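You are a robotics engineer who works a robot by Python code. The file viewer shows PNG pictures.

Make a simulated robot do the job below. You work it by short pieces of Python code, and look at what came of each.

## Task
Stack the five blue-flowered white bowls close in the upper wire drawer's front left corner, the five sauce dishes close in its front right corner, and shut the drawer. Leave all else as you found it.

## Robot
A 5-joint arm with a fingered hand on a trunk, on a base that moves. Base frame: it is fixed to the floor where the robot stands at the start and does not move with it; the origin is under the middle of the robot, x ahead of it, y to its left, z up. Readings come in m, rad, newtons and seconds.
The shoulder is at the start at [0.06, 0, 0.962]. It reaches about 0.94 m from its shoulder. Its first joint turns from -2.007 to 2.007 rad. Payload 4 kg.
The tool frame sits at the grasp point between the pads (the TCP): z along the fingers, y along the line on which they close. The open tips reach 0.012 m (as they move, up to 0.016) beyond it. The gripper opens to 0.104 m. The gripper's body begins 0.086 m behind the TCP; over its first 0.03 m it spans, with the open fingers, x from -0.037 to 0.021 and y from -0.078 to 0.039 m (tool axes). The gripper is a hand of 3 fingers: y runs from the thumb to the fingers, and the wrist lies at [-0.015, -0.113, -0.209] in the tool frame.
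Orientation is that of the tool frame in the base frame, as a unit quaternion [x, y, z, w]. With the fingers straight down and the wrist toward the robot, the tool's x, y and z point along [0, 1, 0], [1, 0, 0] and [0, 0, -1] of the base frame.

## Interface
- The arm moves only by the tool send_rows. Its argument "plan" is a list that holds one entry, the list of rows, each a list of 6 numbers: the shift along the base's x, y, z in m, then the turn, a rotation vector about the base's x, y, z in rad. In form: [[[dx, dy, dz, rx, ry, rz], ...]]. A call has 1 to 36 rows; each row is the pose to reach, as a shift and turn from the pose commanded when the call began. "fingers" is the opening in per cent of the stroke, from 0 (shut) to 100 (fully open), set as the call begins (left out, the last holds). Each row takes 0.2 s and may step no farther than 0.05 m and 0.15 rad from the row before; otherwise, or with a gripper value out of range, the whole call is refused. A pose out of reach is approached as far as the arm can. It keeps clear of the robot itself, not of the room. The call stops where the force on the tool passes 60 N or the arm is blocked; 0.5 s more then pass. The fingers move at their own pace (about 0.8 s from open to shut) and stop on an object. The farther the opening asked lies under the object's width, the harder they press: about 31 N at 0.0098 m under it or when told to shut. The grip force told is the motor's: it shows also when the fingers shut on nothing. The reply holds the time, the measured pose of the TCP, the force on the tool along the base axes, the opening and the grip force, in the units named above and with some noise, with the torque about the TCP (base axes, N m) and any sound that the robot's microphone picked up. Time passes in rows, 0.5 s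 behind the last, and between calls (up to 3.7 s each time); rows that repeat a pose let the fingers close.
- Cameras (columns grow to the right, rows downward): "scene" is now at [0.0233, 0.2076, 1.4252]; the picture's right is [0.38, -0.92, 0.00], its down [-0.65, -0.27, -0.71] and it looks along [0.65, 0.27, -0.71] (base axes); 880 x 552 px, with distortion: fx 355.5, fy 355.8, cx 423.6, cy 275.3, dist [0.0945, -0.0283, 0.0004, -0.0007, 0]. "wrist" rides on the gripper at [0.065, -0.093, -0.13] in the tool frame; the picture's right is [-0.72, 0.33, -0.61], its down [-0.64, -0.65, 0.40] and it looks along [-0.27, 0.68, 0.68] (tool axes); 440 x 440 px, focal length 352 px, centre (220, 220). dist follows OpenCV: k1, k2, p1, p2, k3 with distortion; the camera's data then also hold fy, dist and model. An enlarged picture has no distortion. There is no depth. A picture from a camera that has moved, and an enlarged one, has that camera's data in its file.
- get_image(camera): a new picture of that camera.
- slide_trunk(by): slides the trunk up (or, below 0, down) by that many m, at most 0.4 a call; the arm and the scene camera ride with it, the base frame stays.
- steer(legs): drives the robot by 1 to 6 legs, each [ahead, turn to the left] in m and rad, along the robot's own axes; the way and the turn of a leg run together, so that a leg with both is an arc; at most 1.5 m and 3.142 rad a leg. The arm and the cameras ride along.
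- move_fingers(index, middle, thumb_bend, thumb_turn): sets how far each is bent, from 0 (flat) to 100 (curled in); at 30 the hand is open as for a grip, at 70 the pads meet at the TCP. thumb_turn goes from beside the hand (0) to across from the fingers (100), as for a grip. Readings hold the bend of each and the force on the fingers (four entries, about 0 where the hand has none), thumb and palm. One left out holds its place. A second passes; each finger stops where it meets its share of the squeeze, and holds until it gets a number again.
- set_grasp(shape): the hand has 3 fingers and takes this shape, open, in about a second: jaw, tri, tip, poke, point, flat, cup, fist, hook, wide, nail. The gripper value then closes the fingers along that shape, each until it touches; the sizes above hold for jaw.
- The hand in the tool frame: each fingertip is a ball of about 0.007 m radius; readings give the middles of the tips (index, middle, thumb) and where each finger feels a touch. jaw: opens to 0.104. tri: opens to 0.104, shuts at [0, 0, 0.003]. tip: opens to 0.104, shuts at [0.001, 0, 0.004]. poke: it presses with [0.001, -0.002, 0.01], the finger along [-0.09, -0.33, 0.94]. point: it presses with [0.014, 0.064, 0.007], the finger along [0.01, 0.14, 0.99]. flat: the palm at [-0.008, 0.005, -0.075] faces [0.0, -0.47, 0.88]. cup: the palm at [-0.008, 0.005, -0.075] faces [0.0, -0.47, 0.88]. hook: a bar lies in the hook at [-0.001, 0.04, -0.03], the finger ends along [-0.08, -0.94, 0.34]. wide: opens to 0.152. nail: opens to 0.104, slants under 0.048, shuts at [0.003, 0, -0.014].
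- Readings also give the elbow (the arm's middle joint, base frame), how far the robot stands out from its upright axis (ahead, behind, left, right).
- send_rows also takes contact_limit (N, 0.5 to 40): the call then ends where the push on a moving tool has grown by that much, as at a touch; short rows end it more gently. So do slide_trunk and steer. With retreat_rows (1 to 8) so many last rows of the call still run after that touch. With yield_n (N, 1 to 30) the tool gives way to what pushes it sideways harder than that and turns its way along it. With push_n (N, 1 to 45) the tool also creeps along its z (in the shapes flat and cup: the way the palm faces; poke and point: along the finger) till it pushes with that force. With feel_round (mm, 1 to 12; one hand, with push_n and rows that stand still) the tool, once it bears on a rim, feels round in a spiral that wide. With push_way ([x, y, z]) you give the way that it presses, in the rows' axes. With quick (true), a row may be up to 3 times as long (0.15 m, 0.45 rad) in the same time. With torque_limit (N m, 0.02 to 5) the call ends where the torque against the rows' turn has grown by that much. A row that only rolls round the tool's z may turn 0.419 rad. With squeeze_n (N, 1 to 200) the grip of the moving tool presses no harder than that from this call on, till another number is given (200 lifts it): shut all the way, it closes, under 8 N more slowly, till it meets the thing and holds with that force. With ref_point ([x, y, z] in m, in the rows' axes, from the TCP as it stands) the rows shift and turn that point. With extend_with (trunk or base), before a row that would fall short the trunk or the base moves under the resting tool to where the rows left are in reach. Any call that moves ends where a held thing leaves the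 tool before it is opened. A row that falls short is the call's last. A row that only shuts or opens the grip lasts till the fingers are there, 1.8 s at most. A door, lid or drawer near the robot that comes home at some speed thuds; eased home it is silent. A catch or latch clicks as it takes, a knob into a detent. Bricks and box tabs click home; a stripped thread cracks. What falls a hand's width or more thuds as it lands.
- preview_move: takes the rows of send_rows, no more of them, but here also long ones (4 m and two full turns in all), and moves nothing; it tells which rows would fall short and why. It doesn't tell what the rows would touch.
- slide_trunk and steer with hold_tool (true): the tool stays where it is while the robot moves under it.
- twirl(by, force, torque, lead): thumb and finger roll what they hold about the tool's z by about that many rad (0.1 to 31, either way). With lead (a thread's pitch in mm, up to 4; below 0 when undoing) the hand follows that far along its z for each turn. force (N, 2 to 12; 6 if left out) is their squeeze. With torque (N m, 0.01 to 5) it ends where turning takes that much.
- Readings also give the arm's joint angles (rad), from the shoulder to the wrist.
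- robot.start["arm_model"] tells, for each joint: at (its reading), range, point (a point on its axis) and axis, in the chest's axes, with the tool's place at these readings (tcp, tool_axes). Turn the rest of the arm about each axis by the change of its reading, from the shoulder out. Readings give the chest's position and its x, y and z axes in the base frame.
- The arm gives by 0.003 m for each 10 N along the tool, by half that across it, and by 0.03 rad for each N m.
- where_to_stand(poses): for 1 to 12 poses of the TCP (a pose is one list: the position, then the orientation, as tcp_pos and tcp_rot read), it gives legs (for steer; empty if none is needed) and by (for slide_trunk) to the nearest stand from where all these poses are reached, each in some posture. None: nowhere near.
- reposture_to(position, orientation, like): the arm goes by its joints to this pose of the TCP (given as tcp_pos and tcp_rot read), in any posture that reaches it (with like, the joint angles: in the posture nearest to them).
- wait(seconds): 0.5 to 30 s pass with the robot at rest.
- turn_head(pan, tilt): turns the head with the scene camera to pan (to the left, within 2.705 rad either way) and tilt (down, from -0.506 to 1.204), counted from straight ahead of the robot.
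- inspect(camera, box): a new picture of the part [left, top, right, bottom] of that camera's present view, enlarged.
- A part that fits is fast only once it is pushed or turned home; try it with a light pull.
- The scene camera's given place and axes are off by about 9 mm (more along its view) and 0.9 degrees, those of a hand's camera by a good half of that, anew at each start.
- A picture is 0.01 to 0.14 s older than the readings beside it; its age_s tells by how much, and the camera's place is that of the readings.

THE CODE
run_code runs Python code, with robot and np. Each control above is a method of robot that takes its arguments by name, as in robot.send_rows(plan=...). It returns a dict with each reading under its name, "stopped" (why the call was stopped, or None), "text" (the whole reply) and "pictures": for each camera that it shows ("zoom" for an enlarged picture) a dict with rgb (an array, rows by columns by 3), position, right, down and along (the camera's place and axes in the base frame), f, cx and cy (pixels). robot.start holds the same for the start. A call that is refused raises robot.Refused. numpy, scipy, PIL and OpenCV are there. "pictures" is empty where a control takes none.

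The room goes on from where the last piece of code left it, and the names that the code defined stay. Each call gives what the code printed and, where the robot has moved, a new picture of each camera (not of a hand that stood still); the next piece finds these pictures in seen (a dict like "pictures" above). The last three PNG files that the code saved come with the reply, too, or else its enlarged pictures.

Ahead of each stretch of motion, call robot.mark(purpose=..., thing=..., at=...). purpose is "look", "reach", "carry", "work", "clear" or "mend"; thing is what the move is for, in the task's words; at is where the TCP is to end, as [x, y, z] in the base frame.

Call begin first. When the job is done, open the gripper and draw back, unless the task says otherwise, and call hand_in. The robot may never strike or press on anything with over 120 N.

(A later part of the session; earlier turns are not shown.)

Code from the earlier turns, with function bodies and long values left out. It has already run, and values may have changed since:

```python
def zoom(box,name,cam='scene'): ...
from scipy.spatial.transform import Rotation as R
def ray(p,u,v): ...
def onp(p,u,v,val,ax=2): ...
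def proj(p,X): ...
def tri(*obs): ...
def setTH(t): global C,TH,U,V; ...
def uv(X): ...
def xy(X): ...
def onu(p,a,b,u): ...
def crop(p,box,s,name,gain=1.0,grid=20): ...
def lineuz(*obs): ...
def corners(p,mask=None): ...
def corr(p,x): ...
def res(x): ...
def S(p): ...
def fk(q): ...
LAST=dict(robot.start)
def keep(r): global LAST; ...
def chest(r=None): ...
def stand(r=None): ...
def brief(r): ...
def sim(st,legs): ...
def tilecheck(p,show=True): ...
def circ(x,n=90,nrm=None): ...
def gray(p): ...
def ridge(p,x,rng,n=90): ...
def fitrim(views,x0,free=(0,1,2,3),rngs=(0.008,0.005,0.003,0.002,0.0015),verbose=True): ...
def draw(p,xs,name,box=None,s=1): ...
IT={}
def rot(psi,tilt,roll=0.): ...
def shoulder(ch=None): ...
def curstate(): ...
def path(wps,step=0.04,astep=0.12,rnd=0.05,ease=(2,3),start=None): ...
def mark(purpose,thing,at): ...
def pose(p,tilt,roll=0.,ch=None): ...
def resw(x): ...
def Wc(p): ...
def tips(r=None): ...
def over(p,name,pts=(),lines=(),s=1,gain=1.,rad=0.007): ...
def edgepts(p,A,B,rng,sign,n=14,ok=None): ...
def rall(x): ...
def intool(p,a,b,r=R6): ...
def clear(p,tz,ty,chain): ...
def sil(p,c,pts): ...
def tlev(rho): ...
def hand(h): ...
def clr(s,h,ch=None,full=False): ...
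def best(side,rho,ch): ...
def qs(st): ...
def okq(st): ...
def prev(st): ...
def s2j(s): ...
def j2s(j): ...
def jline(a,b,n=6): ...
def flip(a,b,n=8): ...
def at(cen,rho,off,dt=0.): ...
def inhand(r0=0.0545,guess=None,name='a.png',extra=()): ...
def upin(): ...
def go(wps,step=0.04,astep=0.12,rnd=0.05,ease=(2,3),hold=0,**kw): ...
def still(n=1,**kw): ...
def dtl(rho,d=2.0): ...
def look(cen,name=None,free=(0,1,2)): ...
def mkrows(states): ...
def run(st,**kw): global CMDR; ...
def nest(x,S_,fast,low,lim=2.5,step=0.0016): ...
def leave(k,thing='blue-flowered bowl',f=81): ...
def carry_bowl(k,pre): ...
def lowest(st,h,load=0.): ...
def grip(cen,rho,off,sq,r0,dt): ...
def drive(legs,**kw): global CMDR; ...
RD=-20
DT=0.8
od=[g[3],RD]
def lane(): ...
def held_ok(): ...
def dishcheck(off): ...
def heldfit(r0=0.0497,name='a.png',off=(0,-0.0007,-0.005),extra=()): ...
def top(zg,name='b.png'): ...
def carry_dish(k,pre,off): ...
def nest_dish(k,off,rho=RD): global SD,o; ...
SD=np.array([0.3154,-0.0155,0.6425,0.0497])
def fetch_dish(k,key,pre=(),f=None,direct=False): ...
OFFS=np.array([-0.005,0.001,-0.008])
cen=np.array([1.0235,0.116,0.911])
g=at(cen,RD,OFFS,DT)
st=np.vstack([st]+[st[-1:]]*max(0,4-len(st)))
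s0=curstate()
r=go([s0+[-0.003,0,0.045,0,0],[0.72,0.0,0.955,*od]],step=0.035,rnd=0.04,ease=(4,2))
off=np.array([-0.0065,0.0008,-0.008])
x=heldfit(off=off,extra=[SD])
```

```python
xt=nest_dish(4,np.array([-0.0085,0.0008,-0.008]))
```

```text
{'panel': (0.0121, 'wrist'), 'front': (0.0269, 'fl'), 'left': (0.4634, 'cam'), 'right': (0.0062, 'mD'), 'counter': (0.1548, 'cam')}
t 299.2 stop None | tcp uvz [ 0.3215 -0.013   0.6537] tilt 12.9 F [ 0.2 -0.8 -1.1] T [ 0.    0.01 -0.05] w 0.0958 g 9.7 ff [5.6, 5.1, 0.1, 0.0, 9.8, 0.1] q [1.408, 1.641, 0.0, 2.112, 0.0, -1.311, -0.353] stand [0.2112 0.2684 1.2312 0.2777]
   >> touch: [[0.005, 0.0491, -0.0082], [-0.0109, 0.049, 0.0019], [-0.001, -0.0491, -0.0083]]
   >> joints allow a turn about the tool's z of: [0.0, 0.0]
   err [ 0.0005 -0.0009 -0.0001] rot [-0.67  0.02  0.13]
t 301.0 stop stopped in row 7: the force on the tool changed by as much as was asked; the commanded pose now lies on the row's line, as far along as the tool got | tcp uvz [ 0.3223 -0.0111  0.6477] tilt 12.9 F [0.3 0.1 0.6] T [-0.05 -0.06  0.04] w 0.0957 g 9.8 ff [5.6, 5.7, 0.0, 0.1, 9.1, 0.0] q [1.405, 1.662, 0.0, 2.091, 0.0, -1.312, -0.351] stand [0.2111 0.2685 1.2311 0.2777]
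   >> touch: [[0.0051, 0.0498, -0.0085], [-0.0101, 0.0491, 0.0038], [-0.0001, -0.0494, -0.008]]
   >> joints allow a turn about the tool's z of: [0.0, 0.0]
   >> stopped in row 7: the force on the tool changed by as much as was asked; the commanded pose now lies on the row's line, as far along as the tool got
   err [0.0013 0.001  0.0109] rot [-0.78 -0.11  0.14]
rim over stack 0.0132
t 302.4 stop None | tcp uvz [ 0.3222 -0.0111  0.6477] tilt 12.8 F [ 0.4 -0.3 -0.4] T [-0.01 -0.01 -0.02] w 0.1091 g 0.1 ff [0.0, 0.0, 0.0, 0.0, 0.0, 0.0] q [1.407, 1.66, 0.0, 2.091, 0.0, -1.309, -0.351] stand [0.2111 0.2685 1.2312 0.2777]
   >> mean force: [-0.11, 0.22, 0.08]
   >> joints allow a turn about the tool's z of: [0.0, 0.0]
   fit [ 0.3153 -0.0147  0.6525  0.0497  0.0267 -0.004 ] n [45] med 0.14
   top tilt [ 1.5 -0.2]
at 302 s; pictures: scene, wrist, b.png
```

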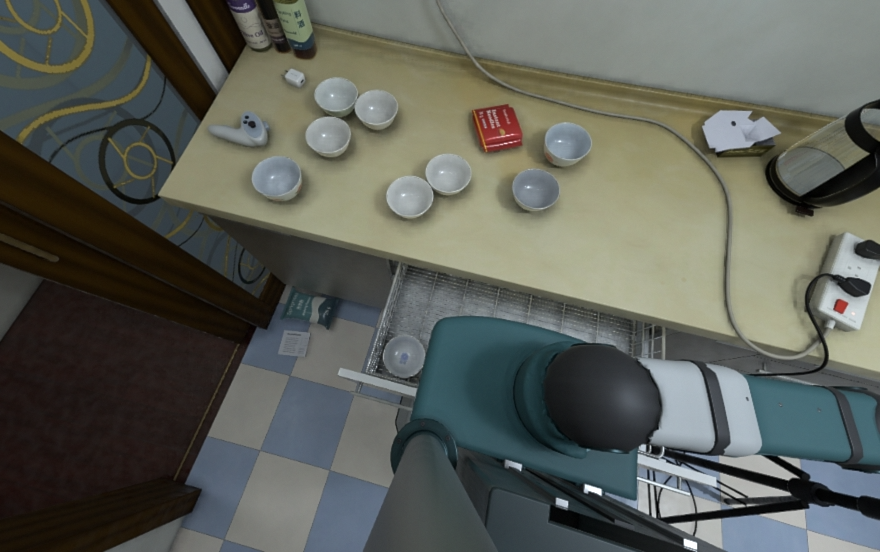

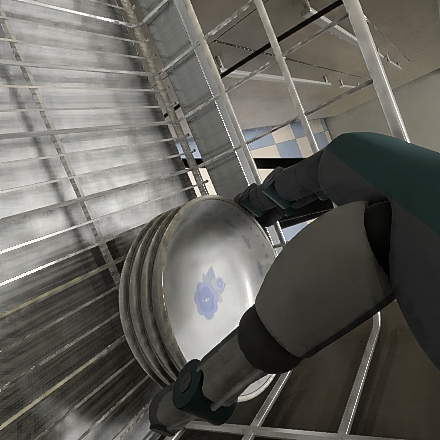

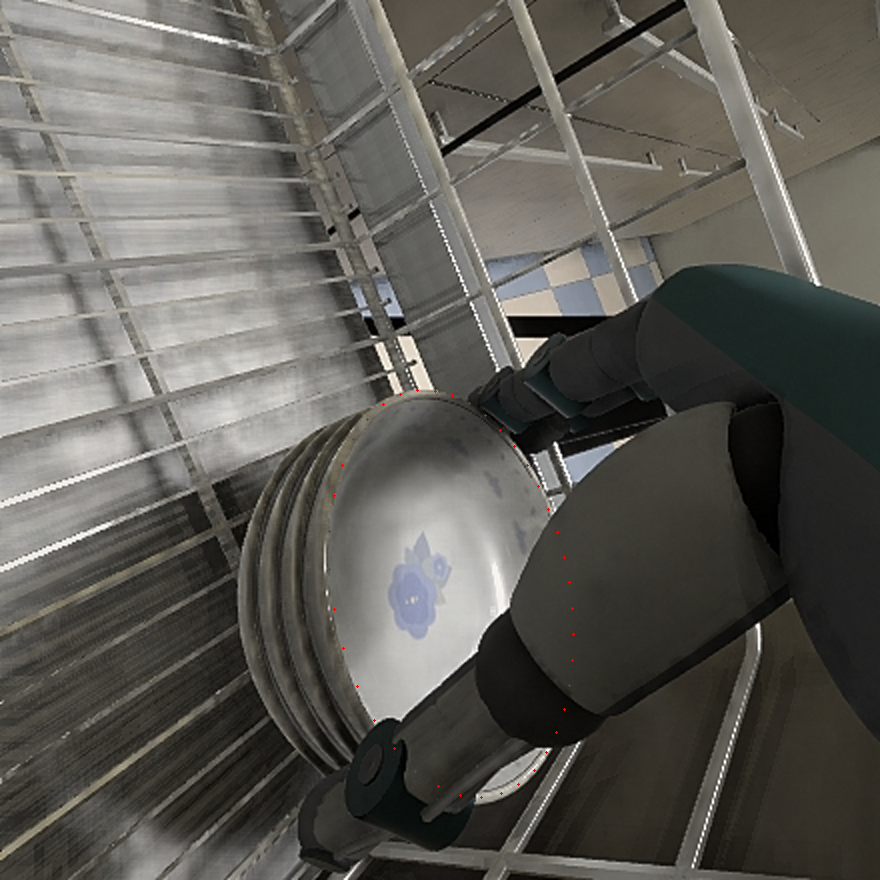

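```python
SD=np.array([0.3154,-0.0152,0.6515,0.0497])
print(LAST['fingertips'],LAST['finger forces'])
s0=curstate();s0[3:]=od
mark('reach','sauce dish 5',[0.7766,-0.713,0.903])
wp=[s0+[0.0005,-0.0015,0.022,0,0],s0+[0.003,0.0,0.08,0,0],[0.33,-0.012,0.785,*od],[0.365,-0.07,0.86,*od],[0.43,-0.09,0.965,*od],[0.60,0.01,1.0,*od],[0.70,0.27,1.0,*od]]
st=path(wp,step=0.045,rnd=0.05,ease=(4,3));print(len(st),[clr(s,0.063) for s in st[:8]],lowest(st,0.064).min())
run(st,fingers=75)
st=stand();L=(st[0]+0.40)/np.cos(np.radians(st[3]));v1=st[1]-L*np.sin(np.radians(st[3]))
r=drive([[-L,0],[0,np.radians(-90-st[3])],[v1+0.755,0],[0.4*np.pi/2,np.pi/2],[0.13,0]])
```

```text
[[0.0067, 0.0584, 0.003], [-0.0106, 0.0643, 0.0015], [-0.0004, -0.0637, 0.0006]] [0.0, 0.0, 0.0, 0.0, 0.0, 0.0]
22 [0.0063, 0.0057, 0.0062, 0.0113, 0.0378, 0.0629, 0.0807, 0.0923] 0.966
t 307.2 stop None | tcp uvz [0.6993 0.2692 0.9993] tilt 13.1 F [ 0.3 -0.3  0.5] T [ 0.01 -0.03  0.01] w 0.1116 g 0.1 ff [0.0, 0.0, 0.0, 0.0, 0.0, 0.1] q [0.009, 0.391, 0.0, 2.45, 0.0, -0.405, -0.356] stand [0.2113 0.2687 1.2312 0.2777]
   >> joints allow a turn about the tool's z of: [0.0, 0.0]
   err [-0.0007 -0.0008 -0.0007] rot [-0.28 -0.8   0.15]
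[[ -0.4      0.2657   0.2777]
 [ -0.4      0.2657 -90.    ]
 [ -0.4     -0.755  -90.    ]
 [ -0.      -1.155   -0.    ]
 [  0.13    -1.155   -0.    ]]
t 324.8 stop None | tcp uvz [ 0.6127 -1.1543  0.9983] tilt 13.0 F [ 0.6 -0.5  0.1] T [0.   0.   0.01] w 0.1116 g 0.0 ff [0.0, 0.0, 0.1, 0.0, 0.1, 0.1] q [0.009, 0.391, 0.0, 2.449, 0.0, -0.401, -0.354] stand [ 0.125  -1.1595  1.2316  0.8847]
   >> cut short: leg 4
at 325 s; pictures: scene, wrist
```

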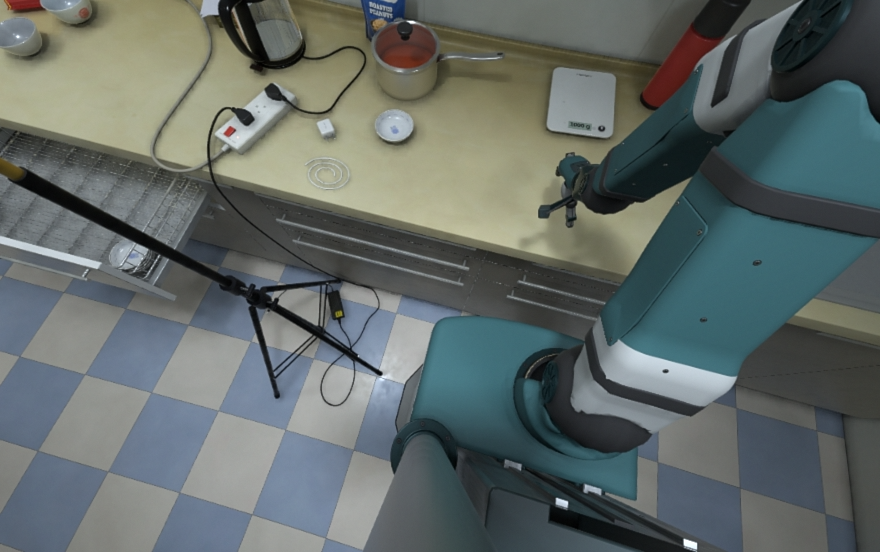

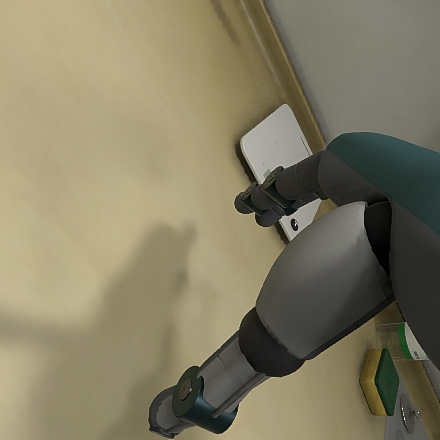

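```python
Q19=S(seen['scene']);print(LAST['fingertips'])
print('feet',[uv(onp(Q19,*a,0.01)).round(3) for a in((277,396),(380,373),(340,281))])
Z19=S(zoom([345,90,445,160],'z0.png'));Z20=S(zoom([80,220,180,290],'z1.png'))
IT['D5']=fitrim([Z19],IT['D5'],free=(0,1))
OFFS=np.array([-0.003,0.0015,-0.0085])
d=IT['D5']+[-0.0005,0.002,0,0];g=at(d,RD,OFFS,DT)
mark('reach','sauce dish 5',g)
st=path([g+[-0.01,-0.02,0.075,0,0],g+[0,0,0.03,0,0]],step=0.045,rnd=0.05,ease=(2,3));print(len(st))
r=run(st,fingers=80);print(r['fingertips'])
x=look(d,'a.png',free=(0,1))
```

```text
[[0.0056, 0.0592, 0.0022], [-0.0106, 0.0643, 0.0015], [0.0, -0.065, -0.0012]]
feet [array([ 0.009, -0.354,  0.01 ]), array([ 0.211, -0.752,  0.01 ]), array([ 0.574, -0.429,  0.01 ])]
   fit [ 0.7768 -0.7139  0.911   0.0497] n [90] med 0.23
14
t 328.0 stop None | tcp uvz [ 0.7754 -0.711   0.9333] tilt 12.6 F [-0.6  0.2 -0.6] T [ 0.    0.01 -0.01] w 0.1174 g 0.1 ff [0.0, 0.0, 0.0, 0.0, 0.0, 0.0] q [-0.63, 1.141, 0.0, 1.134, 0.0, 0.173, -0.346] stand [ 0.1248 -1.1597  1.2316  0.8919]
   >> joints allow a turn about the tool's z of: [0.0, 0.0]
   err [0.0008 0.0014 0.0013] rot [ 0.26 -0.13 -0.12]
[[0.006, 0.067, -0.0014], [-0.012, 0.0683, -0.0003], [0.0008, -0.068, -0.0032]]
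   fit [ 0.7762 -0.7113  0.911   0.0497] n [64] med 0.11
   vs expected [-0.0001  0.0006  0.    ]
at 328 s; pictures: scene, wrist, z0.png, z1.png, a.png
```

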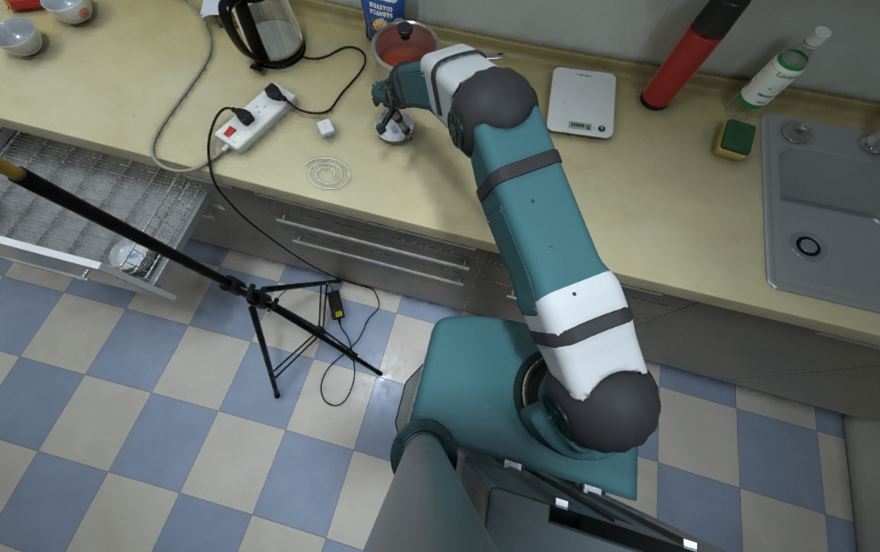

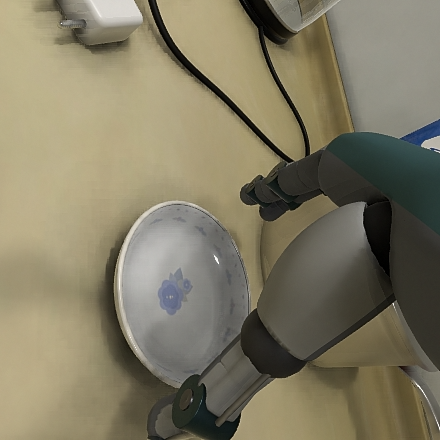

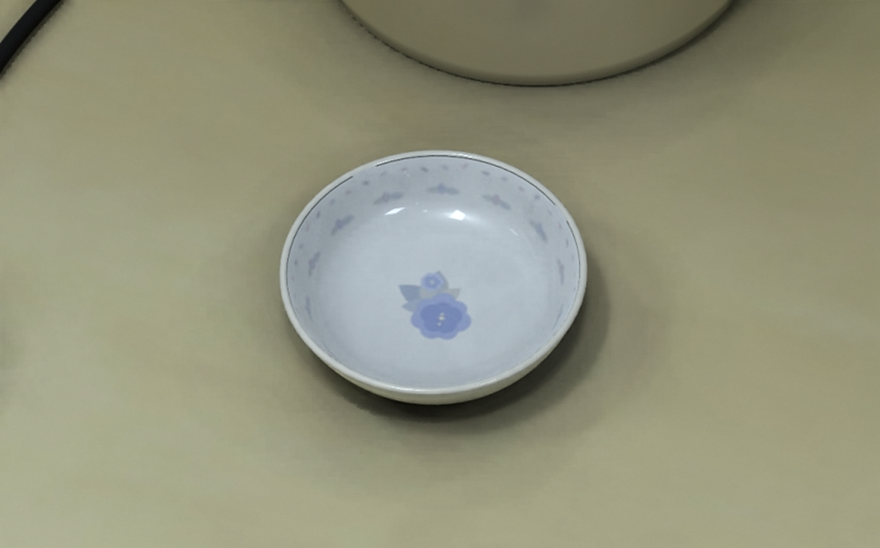

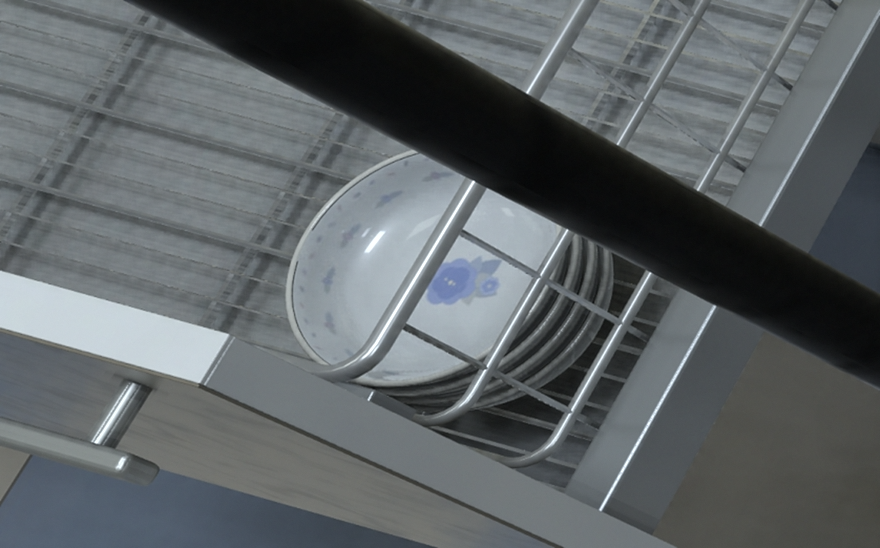

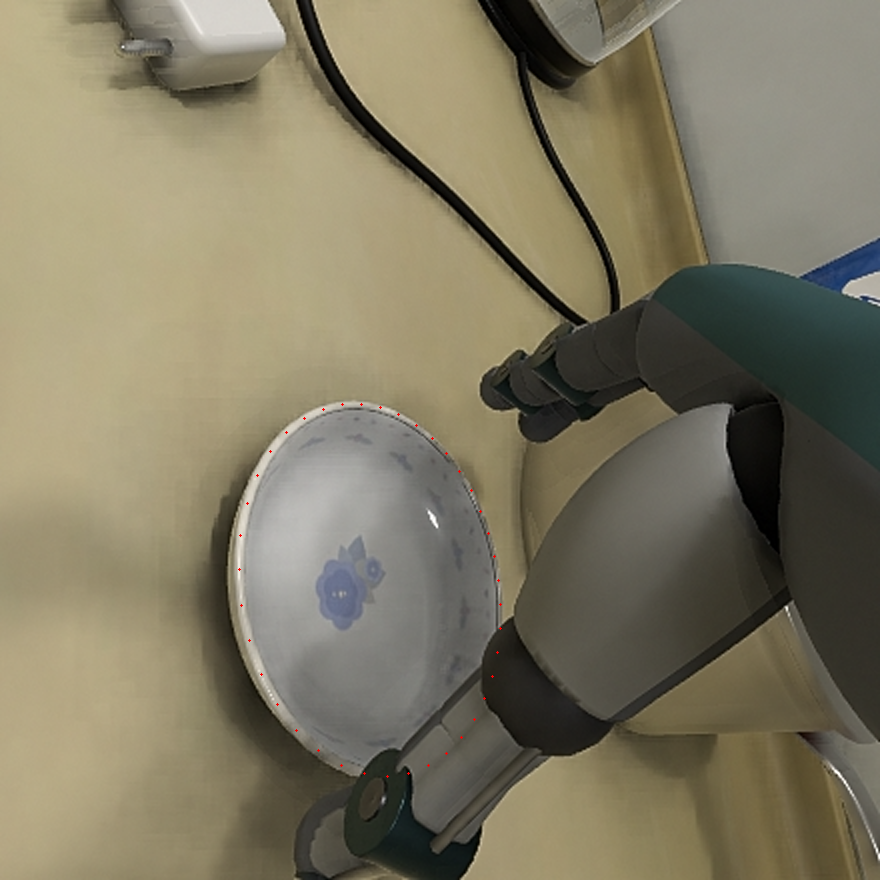

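```python
print(x,d,OFFS,RD,DT,od)
print(curstate(), stand())
print(brief(LAST))
```

```text
[ 0.7762 -0.7113  0.911   0.0497] [ 0.7763 -0.7119  0.911   0.0497] [-0.003   0.0015 -0.0085] -20 0.8 [np.float64(2.5237094709076713), -20]
[  0.7754  -0.711    0.9333   2.7428 -19.8243] [ 0.1248 -1.1597  1.2316  0.8919]
t 328.0 stop None | tcp uvz [ 0.7754 -0.711   0.9333] tilt 12.6 F [-0.6  0.2 -0.6] T [ 0.    0.01 -0.01] w 0.1174 g 0.1 ff [0.0, 0.0, 0.0, 0.0, 0.0, 0.0] q [-0.63, 1.141, 0.0, 1.134, 0.0, 0.173, -0.346] stand [ 0.1248 -1.1597  1.2316  0.8919]
   >> joints allow a turn about the tool's z of: [0.0, 0.0]
{'stopped': None, 'text': "clock: 328.0\ntcp_pos: [0.9515, -0.4488, 0.9333]\ntcp_rot: [0.174, 0.979, -0.01, 0.109]\nforce: [-0.6, 0.0, -0.6]\ntorque: [0.0, 0.01, -0.01]\nwidth: 0.1174\ngrip_force: 0.1\nshape: wide\nbend: [24.0, 25.0, 0.0, 98.0]\nfinger forces: [0.0, 0.0, 0.0, 0.0, 0.0, 0.0]\nfingertips: [[0.006, 0.067, -0.0014], [-0.012, 0.0683, -0.0003], [0.0008, -0.068, -0.0032]]\njoint angles: [-0.63, 1.141, 0.0, 1.134, 0.0, 0.173, -0.346]\nelbow: [0.7105, -0.79, 1.3385]\njoints allow a turn about the tool's z of: [0.0, 0.0]\ntrunk travel left (down, up): [-0.745, 0.245]\nrobot x, y, heading: [0.4647, -1.0696, 0.318]\nstands out: [0.72, 0.286, 0.506, 0.326]\nchest position: [0.4633, -1.0704, 1.2316]\nchest axes: [[0.9502, 0.3116, 0.0], [-0.3116, 0.9502, -0.0001], [-0.0001, 0.0001, 1.0]]\nhead pan, tilt: [0.25, 1.199]", 'clock': 328.0, 'tcp_pos': [0.9515, -0.4488, 0.9333], 'tcp_rot': [0.174, 0.979, -0.01, 0.109], 'force': [-0.6, 0.0, -0.6], 'torque': [0.0, 0.01, -0.01], 'width': 0.1174, 'grip_force': 0.1, 'shape': 'wide', 'bend': [24.0, 25.0, 0.0, 98.0], 'finger forces': [0.0, 0.0, 0.0, 0.0, 0.0, 0.0], 'fingertips': [[0.006, 0.067, -0.0014], [-0.012, 0.0683, -0.0003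], [0.0008, -0.068, -0.0032]], 'joint angles': [-0.63, 1.141, 0.0, 1.134, 0.0, 0.173, -0.346], 'elbow': [0.7105, -0.79, 1.3385], "joints allow a turn about the tool's z of": [0.0, 0.0], 'trunk travel left (down, up)': [-0.745, 0.245], 'robot x, y, heading': [0.4647, -1.0696, 0.318], 'stands out': [0.72, 0.286, 0.506, 0.326], 'chest position': [0.4633, -1.0704, 1.2316], 'chest axes': [[0.9502, 0.3116, 0.0], [-0.3116, 0.9502, -0.0001], [-0.0001, 0.0001, 1.0]], 'head pan, tilt': [0.25, 1.199], 'pictures': {}}
at 328 s; pictures: none, as the robot has not moved
```

```python
G,x,Wp=grip((x+d)/2,RD,OFFS,10,0.0497,DT)
print(G,x)
print(LAST['grip_force'],LAST['finger forces'],LAST['width'])
print({k:v for k,v in LAST.items() if 'touch' in k})
```

```text
t 329.1 stop None | tcp uvz [ 0.7731 -0.7121  0.9023] tilt 12.6 F [-0.3 -0.1 -0.6] T [-0.   -0.01  0.01] w 0.1174 g 0.0 ff [0.1, 0.0, 0.0, 0.0, 0.0, 0.2] q [-0.63, 1.204, 0.0, 1.105, 0.0, 0.138, -0.346] stand [ 0.1249 -1.1595  1.2316  0.8865]
   >> joints allow a turn about the tool's z of: [0.0, 0.0]
   err [-0.0015 -0.0001  0.0003] rot [ 0.25 -0.13 -0.02]
t 330.2 stop None | tcp uvz [ 0.7736 -0.7129  0.9017] tilt 12.6 F [-0.5 -0.2  0.7] T [ 0.01  0.01 -0.04] w 0.1017 g 0.1 ff [0.9, 0.1, 0.1, 0.1, 0.6, 0.0] q [-0.63, 1.203, 0.0, 1.11, 0.0, 0.134, -0.346] stand [ 0.1247 -1.1596  1.2316  0.8919]
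   >> mean force: [-0.3, 0.32, 1.09]
   >> touch: [[0.0054, 0.0438, -0.0087], -, [0.0005, -0.0558, -0.0095]]
   >> joints allow a turn about the tool's z of: [0.0, 0.0]
t 331.1 stop None | tcp uvz [ 0.7739 -0.713   0.9012] tilt 12.6 F [1.  0.1 0.2] T [0.01 0.03 0.01] w 0.115 g 0.0 ff [0.0, 0.4, 0.1, 0.0, 0.0, 0.0] q [-0.63, 1.203, 0.0, 1.11, 0.0, 0.134, -0.346] stand [ 0.1249 -1.1595  1.2316  0.8865]
   >> mean force: [-0.05, 0.25, 0.42]
   >> touch: [-, [-0.0111, 0.0349, 0.0009], -]
   >> joints allow a turn about the tool's z of: [0.0, 0.0]
[[0.0057, 0.0578, 0.0036], [-0.0115, 0.041, 0.004], [0.0, -0.0791, -0.0103]]
   fit [ 0.774  -0.7135  0.9101  0.0497  0.0133  0.0088] n [16] med 0.08
   in hand: centre [-0.0024 -0.0001 -0.0086] normal [-0.2315  0.0129 -0.9727] tilt in room 0.9 deg [0.8 0.5]
(array([-0.0024, -0.0001, -0.0086]), array([-0.2315,  0.0129, -0.9727])) [ 0.774  -0.7135  0.9101  0.0497  0.0133  0.0088]
0.0 [0.0, 0.4, 0.1, 0.0, 0.0, 0.0] 0.115
{'touch': [None, [-0.0111, 0.0349, 0.0009], None]}
at 332 s; pictures: scene, wrist, a.png
```

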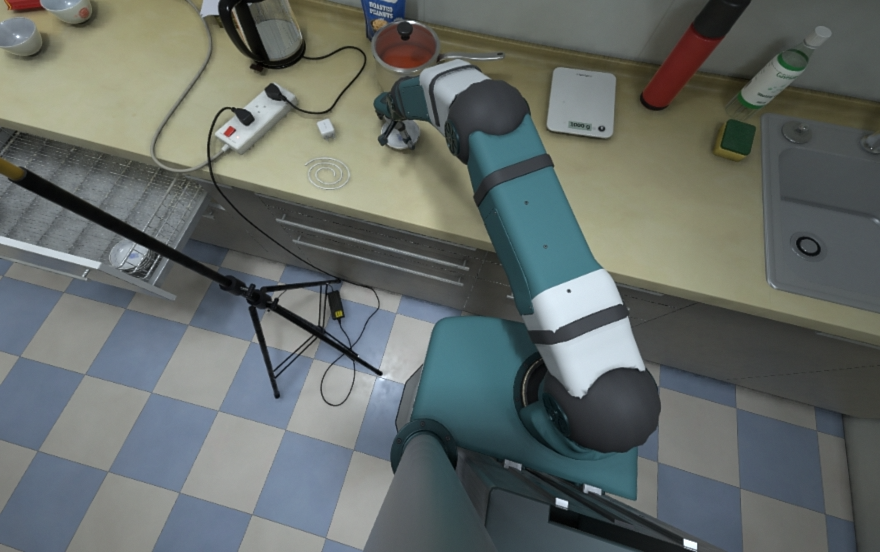

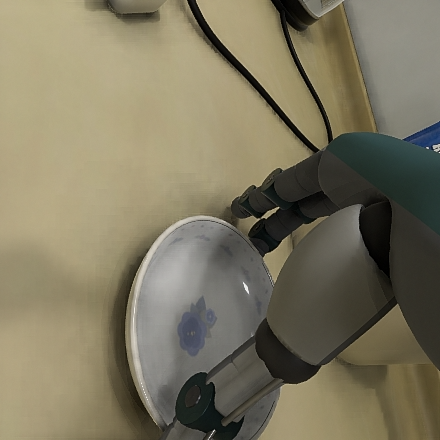

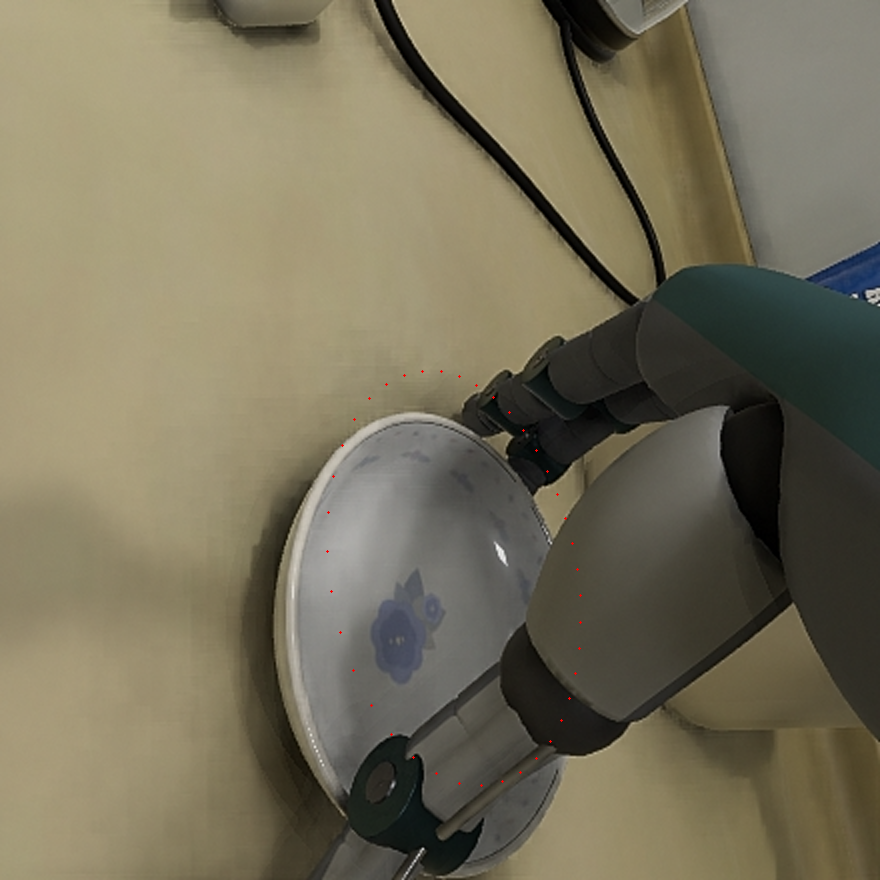

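```python
r=robot.get_image(camera='wrist');print(r['text'])
Wp=Wc(r['pictures']['wrist'])
best=None
for du in np.arange(-0.024,0.001,0.004):
  for dv in np.arange(-0.008,0.013,0.004):
    xx=fitrim([Wp],np.r_[0.7762+du,-0.7113+dv,0.911,0.0497,0,0],free=(0,1),rngs=(0.003,0.002,0.0012,0.001),verbose=False)
    q,nn,ok,sc=ridge(Wp,xx,0.001);e=np.abs(((proj(Wp,circ(xx))-q)*nn).sum(1))/sc*1000;score=(ok&(e<0.35)).sum()
    if best is None or score>best[0]: best=(score,xx)
print(best);draw(Wp,[best[1]],'a.png',s=2)
```

```text
taken
(np.int64(12), array([ 0.7525, -0.6967,  0.911 ,  0.0497,  0.    ,  0.    ]))
at 332 s; pictures: a.png
```

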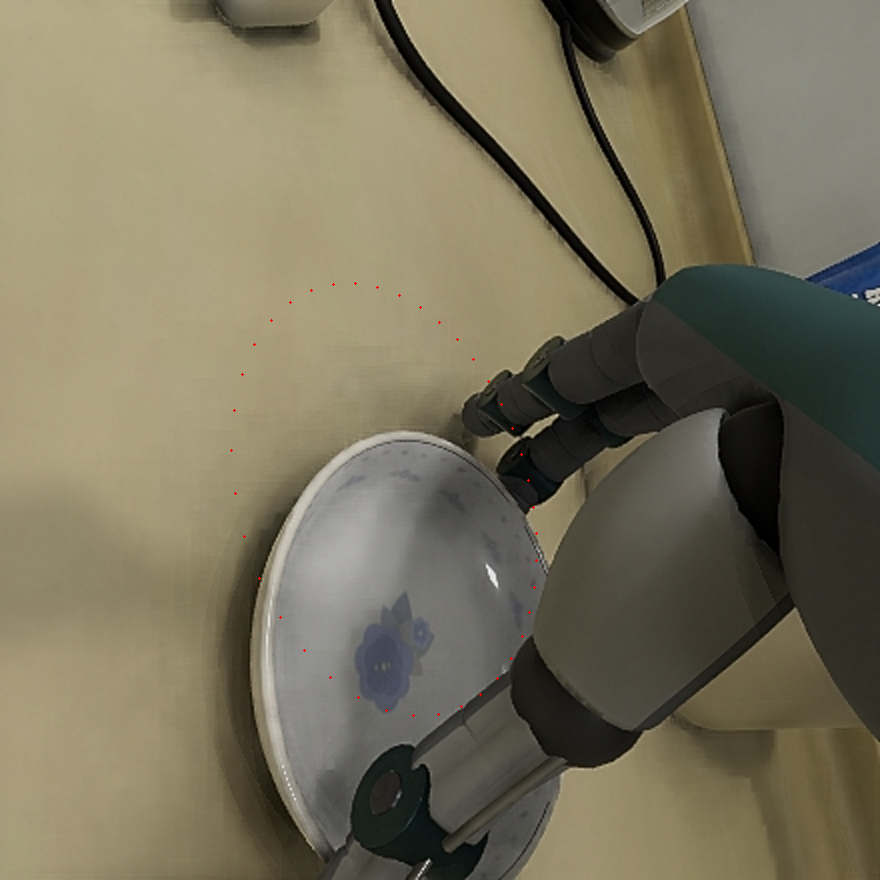

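```python
r=brief(robot.wait(seconds=0.5));print(r['text'])
Wp=Wc(robot.get_image(camera='wrist')['pictures']['wrist'])
best=None
for du in np.arange(-0.04,0.001,0.005):
  for dv in np.arange(-0.03,0.006,0.005):
    xx=fitrim([Wp],np.r_[0.7762+du,-0.7113+dv,0.911,0.0497,0,0],free=(0,1),rngs=(0.003,0.002,0.0012,0.001),verbose=False)
    q,nn,ok,sc=ridge(Wp,xx,0.001);e=np.abs(((proj(Wp,circ(xx))-q)*nn).sum(1))/sc*1000;score=(ok&(e<0.35)).sum()
    if best is None or score>best[0]: best=(score,xx)
print(best);draw(Wp,[best[1]],'a.png',s=2)
Z=zoom([350,80,450,170],'b.png','scene')
```

```text
t 332.6 stop None | tcp uvz [ 0.7735 -0.7134  0.9021] tilt 12.7 F [-1.5 -0.9  2.5] T [-0.12  0.1   0.02] w 0.1096 g 5.1 ff [0.1, 2.0, 0.0, 0.0, 4.2, 0.0] q [-0.63, 1.201, 0.0, 1.11, 0.0, 0.138, -0.347] stand [ 0.1245 -1.1598  1.2316  0.8865]
   >> mean force: [-0.25, -0.02, 0.86]
   >> touch: [-, [-0.0105, 0.0201, 0.0011], [0.001, -0.0761, -0.0089]]
clock: 332.6
tcp_pos: [0.9504, -0.4517, 0.9021]
tcp_rot: [0.173, 0.979, -0.011, 0.11]
force: [-1.2, -1.3, 2.5]
mean force: [-0.25, -0.02, 0.86]
torque: [-0.14, 0.06, 0.02]
width: 0.1096
grip_force: 5.1
shape: wide
bend: [36.0, 56.0, 0.0, 100.0]
finger forces: [0.1, 2.0, 0.0, 0.0, 4.2, 0.0]
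fingertips: [[0.0062, 0.0495, 0.0057], [-0.0116, 0.0248, 0.0044], [0.0003, -0.0813, -0.0131]]
touch: [-, [-0.0105, 0.0201, 0.0011], [0.001, -0.0761, -0.0089]]
joint angles: [-0.63, 1.201, 0.0, 1.11, 0.0, 0.138, -0.347]
elbow: [0.7141, -0.7828, 1.3208]
trunk travel left (down, up): [-0.745, 0.245]
robot x, y, heading: [0.4647, -1.0696, 0.318]
stands out: [0.703, 0.286, 0.49, 0.326]
chest position: [0.4631, -1.0706, 1.2316]
chest axes: [[0.9502, 0.3115, 0.0002], [-0.3115, 0.9502, 0.0], [-0.0002, -0.0001, 1.0]]
head pan, tilt: [0.25, 1.199]
(np.int64(26), array([ 0.7589, -0.7378,  0.911 ,  0.0497,  0.    ,  0.    ]))
at 333 s; pictures: scene, wrist, a.png, b.png
```

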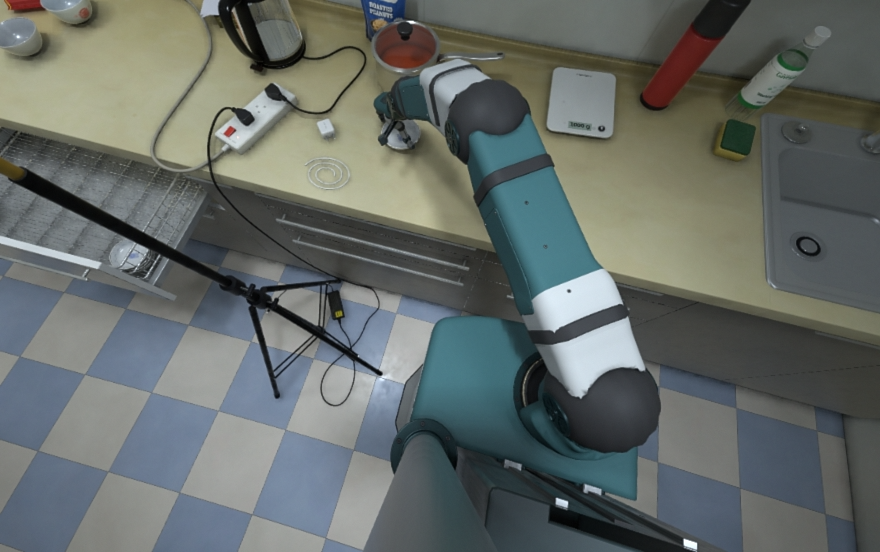

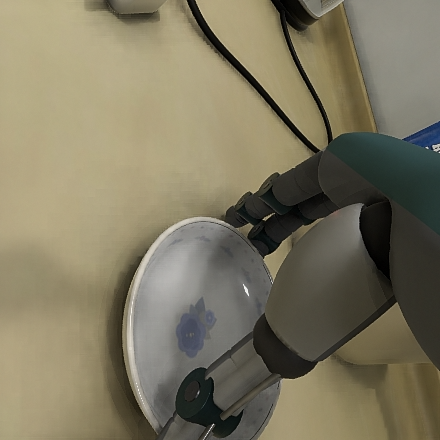

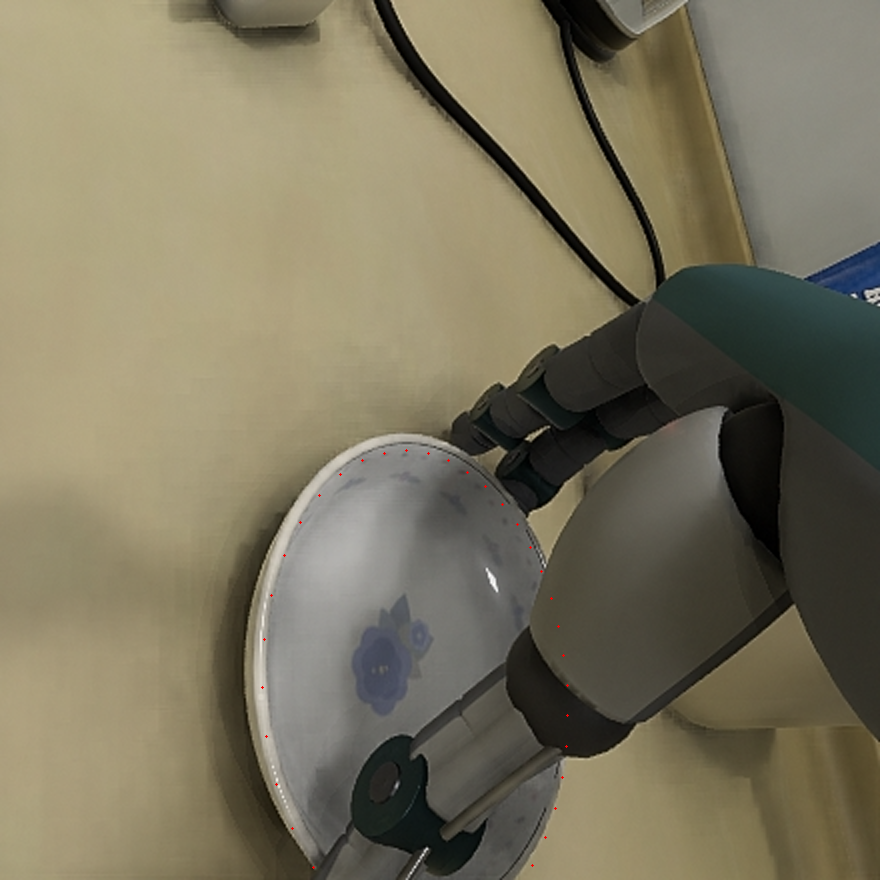

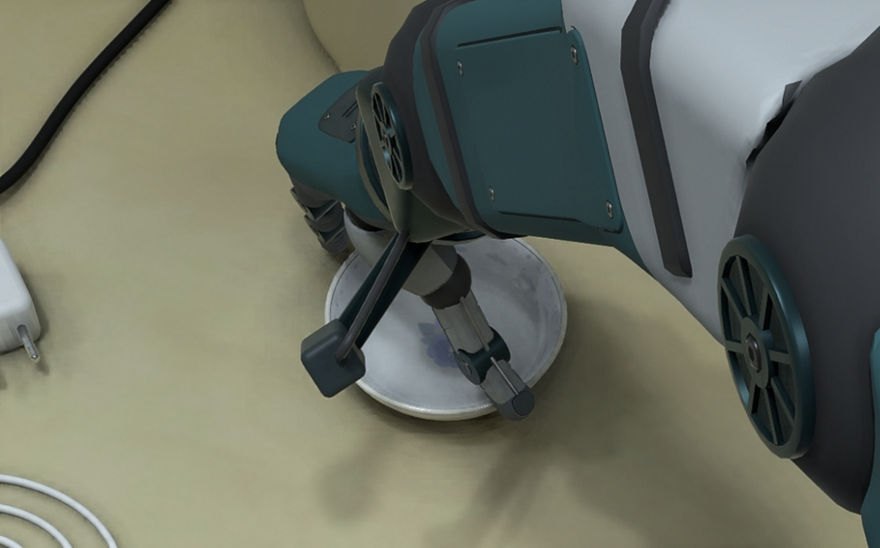

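```python
Rt=R.from_quat(LAST['tcp_rot']);p=np.array(LAST['tcp_pos'])
g0=np.r_[uv(p+Rt.apply([-0.002,-0.0254,-0.0085])),0.0497,0,0];print(g0)
best=None
for du in np.arange(-0.008,0.0081,0.004):
  for dv in np.arange(-0.008,0.0081,0.004):
   for tl in (0,):
    xx=fitrim([Wp],g0+[du,dv,0,0,0,0],free=(0,1,2,4,5),rngs=(0.003,0.002,0.0012,0.001),verbose=False)
    q,nn,ok,sc=ridge(Wp,xx,0.001);e=np.abs(((proj(Wp,circ(xx))-q)*nn).sum(1))/sc*1000;score=(ok&(e<0.35)).sum()
    if best is None or score>best[0]: best=(score,xx)
print(best,Rt.inv().apply(xy(best[1][:3])-p));draw(Wp,[best[1]],'a.png',s=2)
draw(Z,[best[1]],'b.png',s=1)
```

```text
[ 0.7582 -0.7338  0.9104  0.0497  0.      0.    ]
(np.int64(48), array([ 0.757 , -0.7353,  0.9132,  0.0497,  0.0063, -0.0034])) [-0.0027 -0.0272 -0.0113]
at 333 s; pictures: a.png, b.png
```

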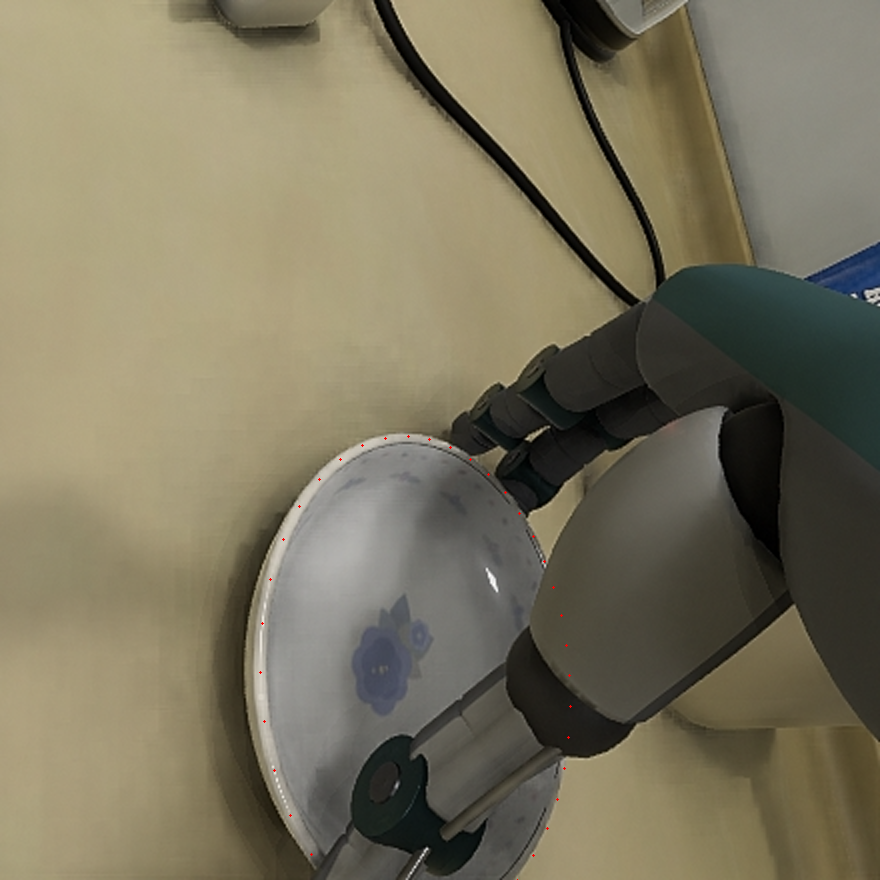

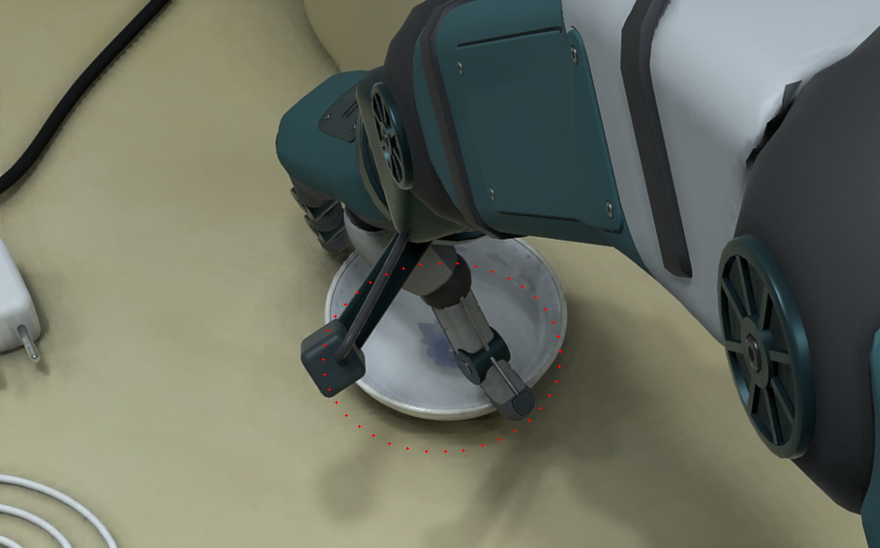

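```python
d5=np.array([0.7575,-0.7348,0.911,0.0497])
g=at(d5,RD,OFFS,DT);print(g)
mark('mend','sauce dish 5',g)
r=go([g],step=0.009,ease=(3,2),fingers=92)
print(r['fingertips'])
x=look(d5,'a.png',free=(0,1,2))
Rt=R.from_quat(LAST['tcp_rot']);p=np.array(LAST['tcp_pos']);print(Rt.inv().apply(xy(x[:3])-p))
```

```text
[  0.7558  -0.7352   0.902    2.5237 -20.    ]
t 334.3 stop None | tcp uvz [ 0.7573 -0.734   0.902 ] tilt 12.7 F [-0.7 -0.1  0.5] T [ 0.01  0.02 -0.02] w 0.1414 g 0.1 ff [0.1, 0.1, 0.1, 0.1, 0.0, 0.1] q [-0.62, 1.131, 0.0, 1.267, 0.0, 0.051, -0.349] stand [ 0.1248 -1.1595  1.2316  0.8865]
   >> joints allow a turn about the tool's z of: [0.0, 0.0]
   err [ 0.0015  0.0012 -0.    ] rot [ 0.04 -0.16 -0.04]
[[0.0054, 0.0757, -0.0092], [-0.0114, 0.0773, -0.0082], [0.0001, -0.0807, -0.0113]]
   fit [ 0.7548 -0.7374  0.9144  0.0497] n [52] med 0.17
   vs expected [-0.0027 -0.0026  0.0034]
[-0.0028 -0.004  -0.0122]
at 334 s; pictures: scene, wrist, a.png
```

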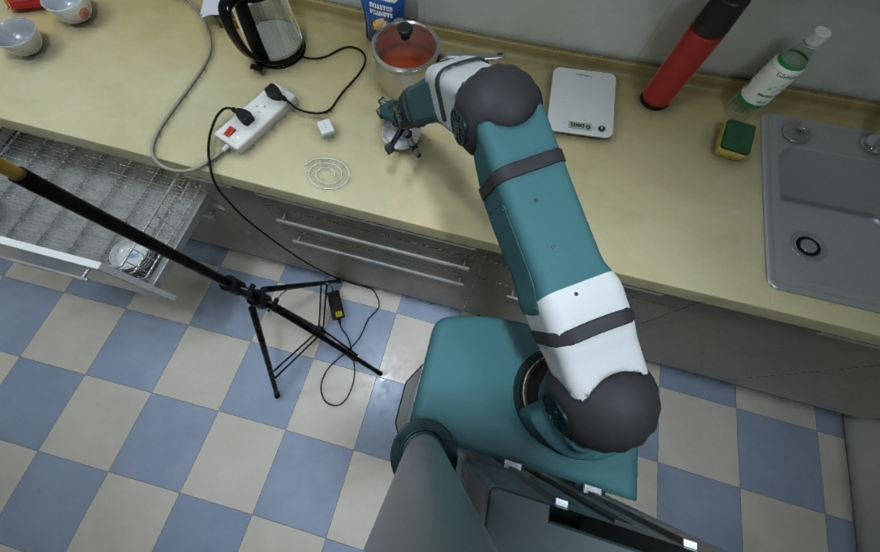

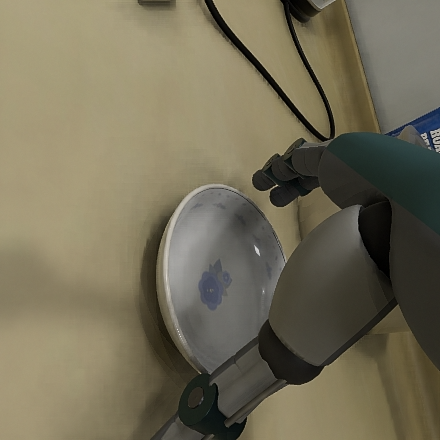

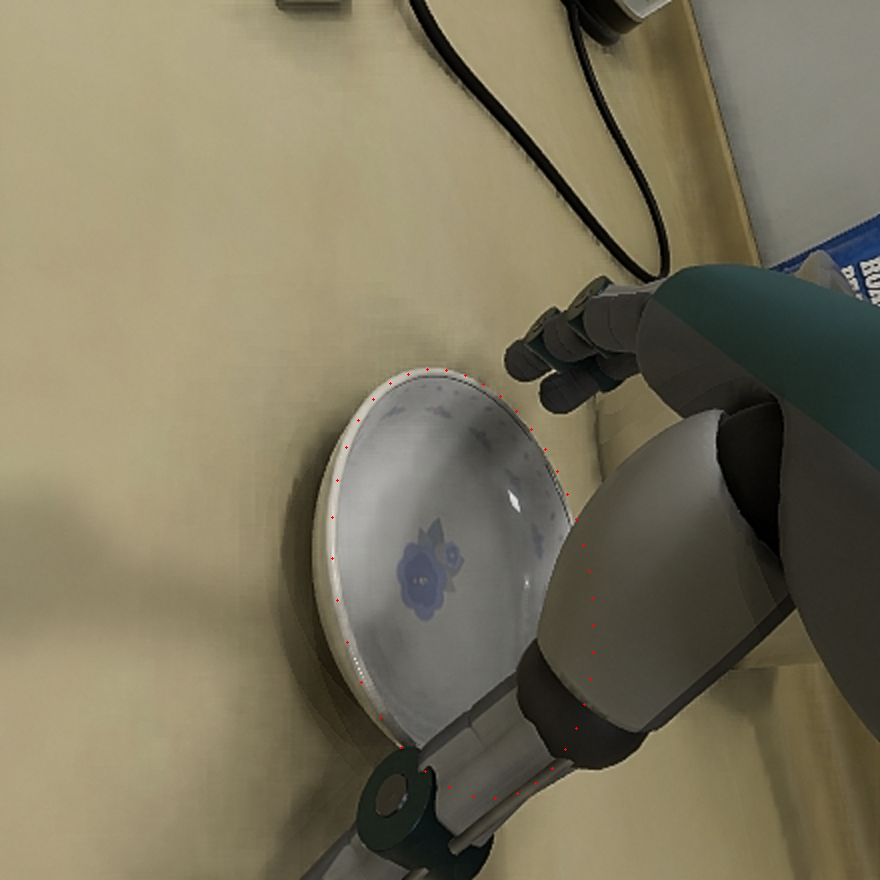

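```python
Wp=Wc(robot.get_image(camera='wrist')['pictures']['wrist'])
for fr in [(0,1),(0,1,3),(0,1,2),(0,1,2,4,5)]:
    xx=fitrim([Wp],np.r_[0.7575,-0.7348,0.911,0.0497,0,0],free=fr,rngs=(0.003,0.002,0.0012,0.001));print(fr,Rt.inv().apply(xy(xx[:3])-p))
    if fr==(0,1): x=xx
draw(Wp,[x],'a.png',s=2)
Z=S(zoom([365,95,445,165],'b.png','scene'))
xs=fitrim([Z],np.r_[0.7575,-0.7348,0.911,0.0497],free=(0,1),rngs=(0.006,0.004,0.002,0.0012));draw(Z,[x,xs],'b.png',s=1)
```

```text
fit [ 0.7581 -0.7353  0.911   0.0497  0.      0.    ] n [55] med 0.1
(0, 1) [-0.0034 -0.0004 -0.0085]
   fit [ 0.7584 -0.7354  0.911   0.0499  0.      0.    ] n [57] med 0.16
(0, 1, 3) [-0.0037 -0.0003 -0.0084]
   fit [ 0.7577 -0.7355  0.9115  0.0497  0.      0.    ] n [56] med 0.16
(0, 1, 2) [-0.0033 -0.0008 -0.009 ]
   fit [ 0.7587 -0.7352  0.9112  0.0497 -0.0032 -0.0189] n [54] med 0.09
(0, 1, 2, 4, 5) [-0.0038  0.0001 -0.0086]
   fit [ 0.7581 -0.7381  0.911   0.0497] n [54] med 0.26
at 334 s; pictures: a.png, b.png
```

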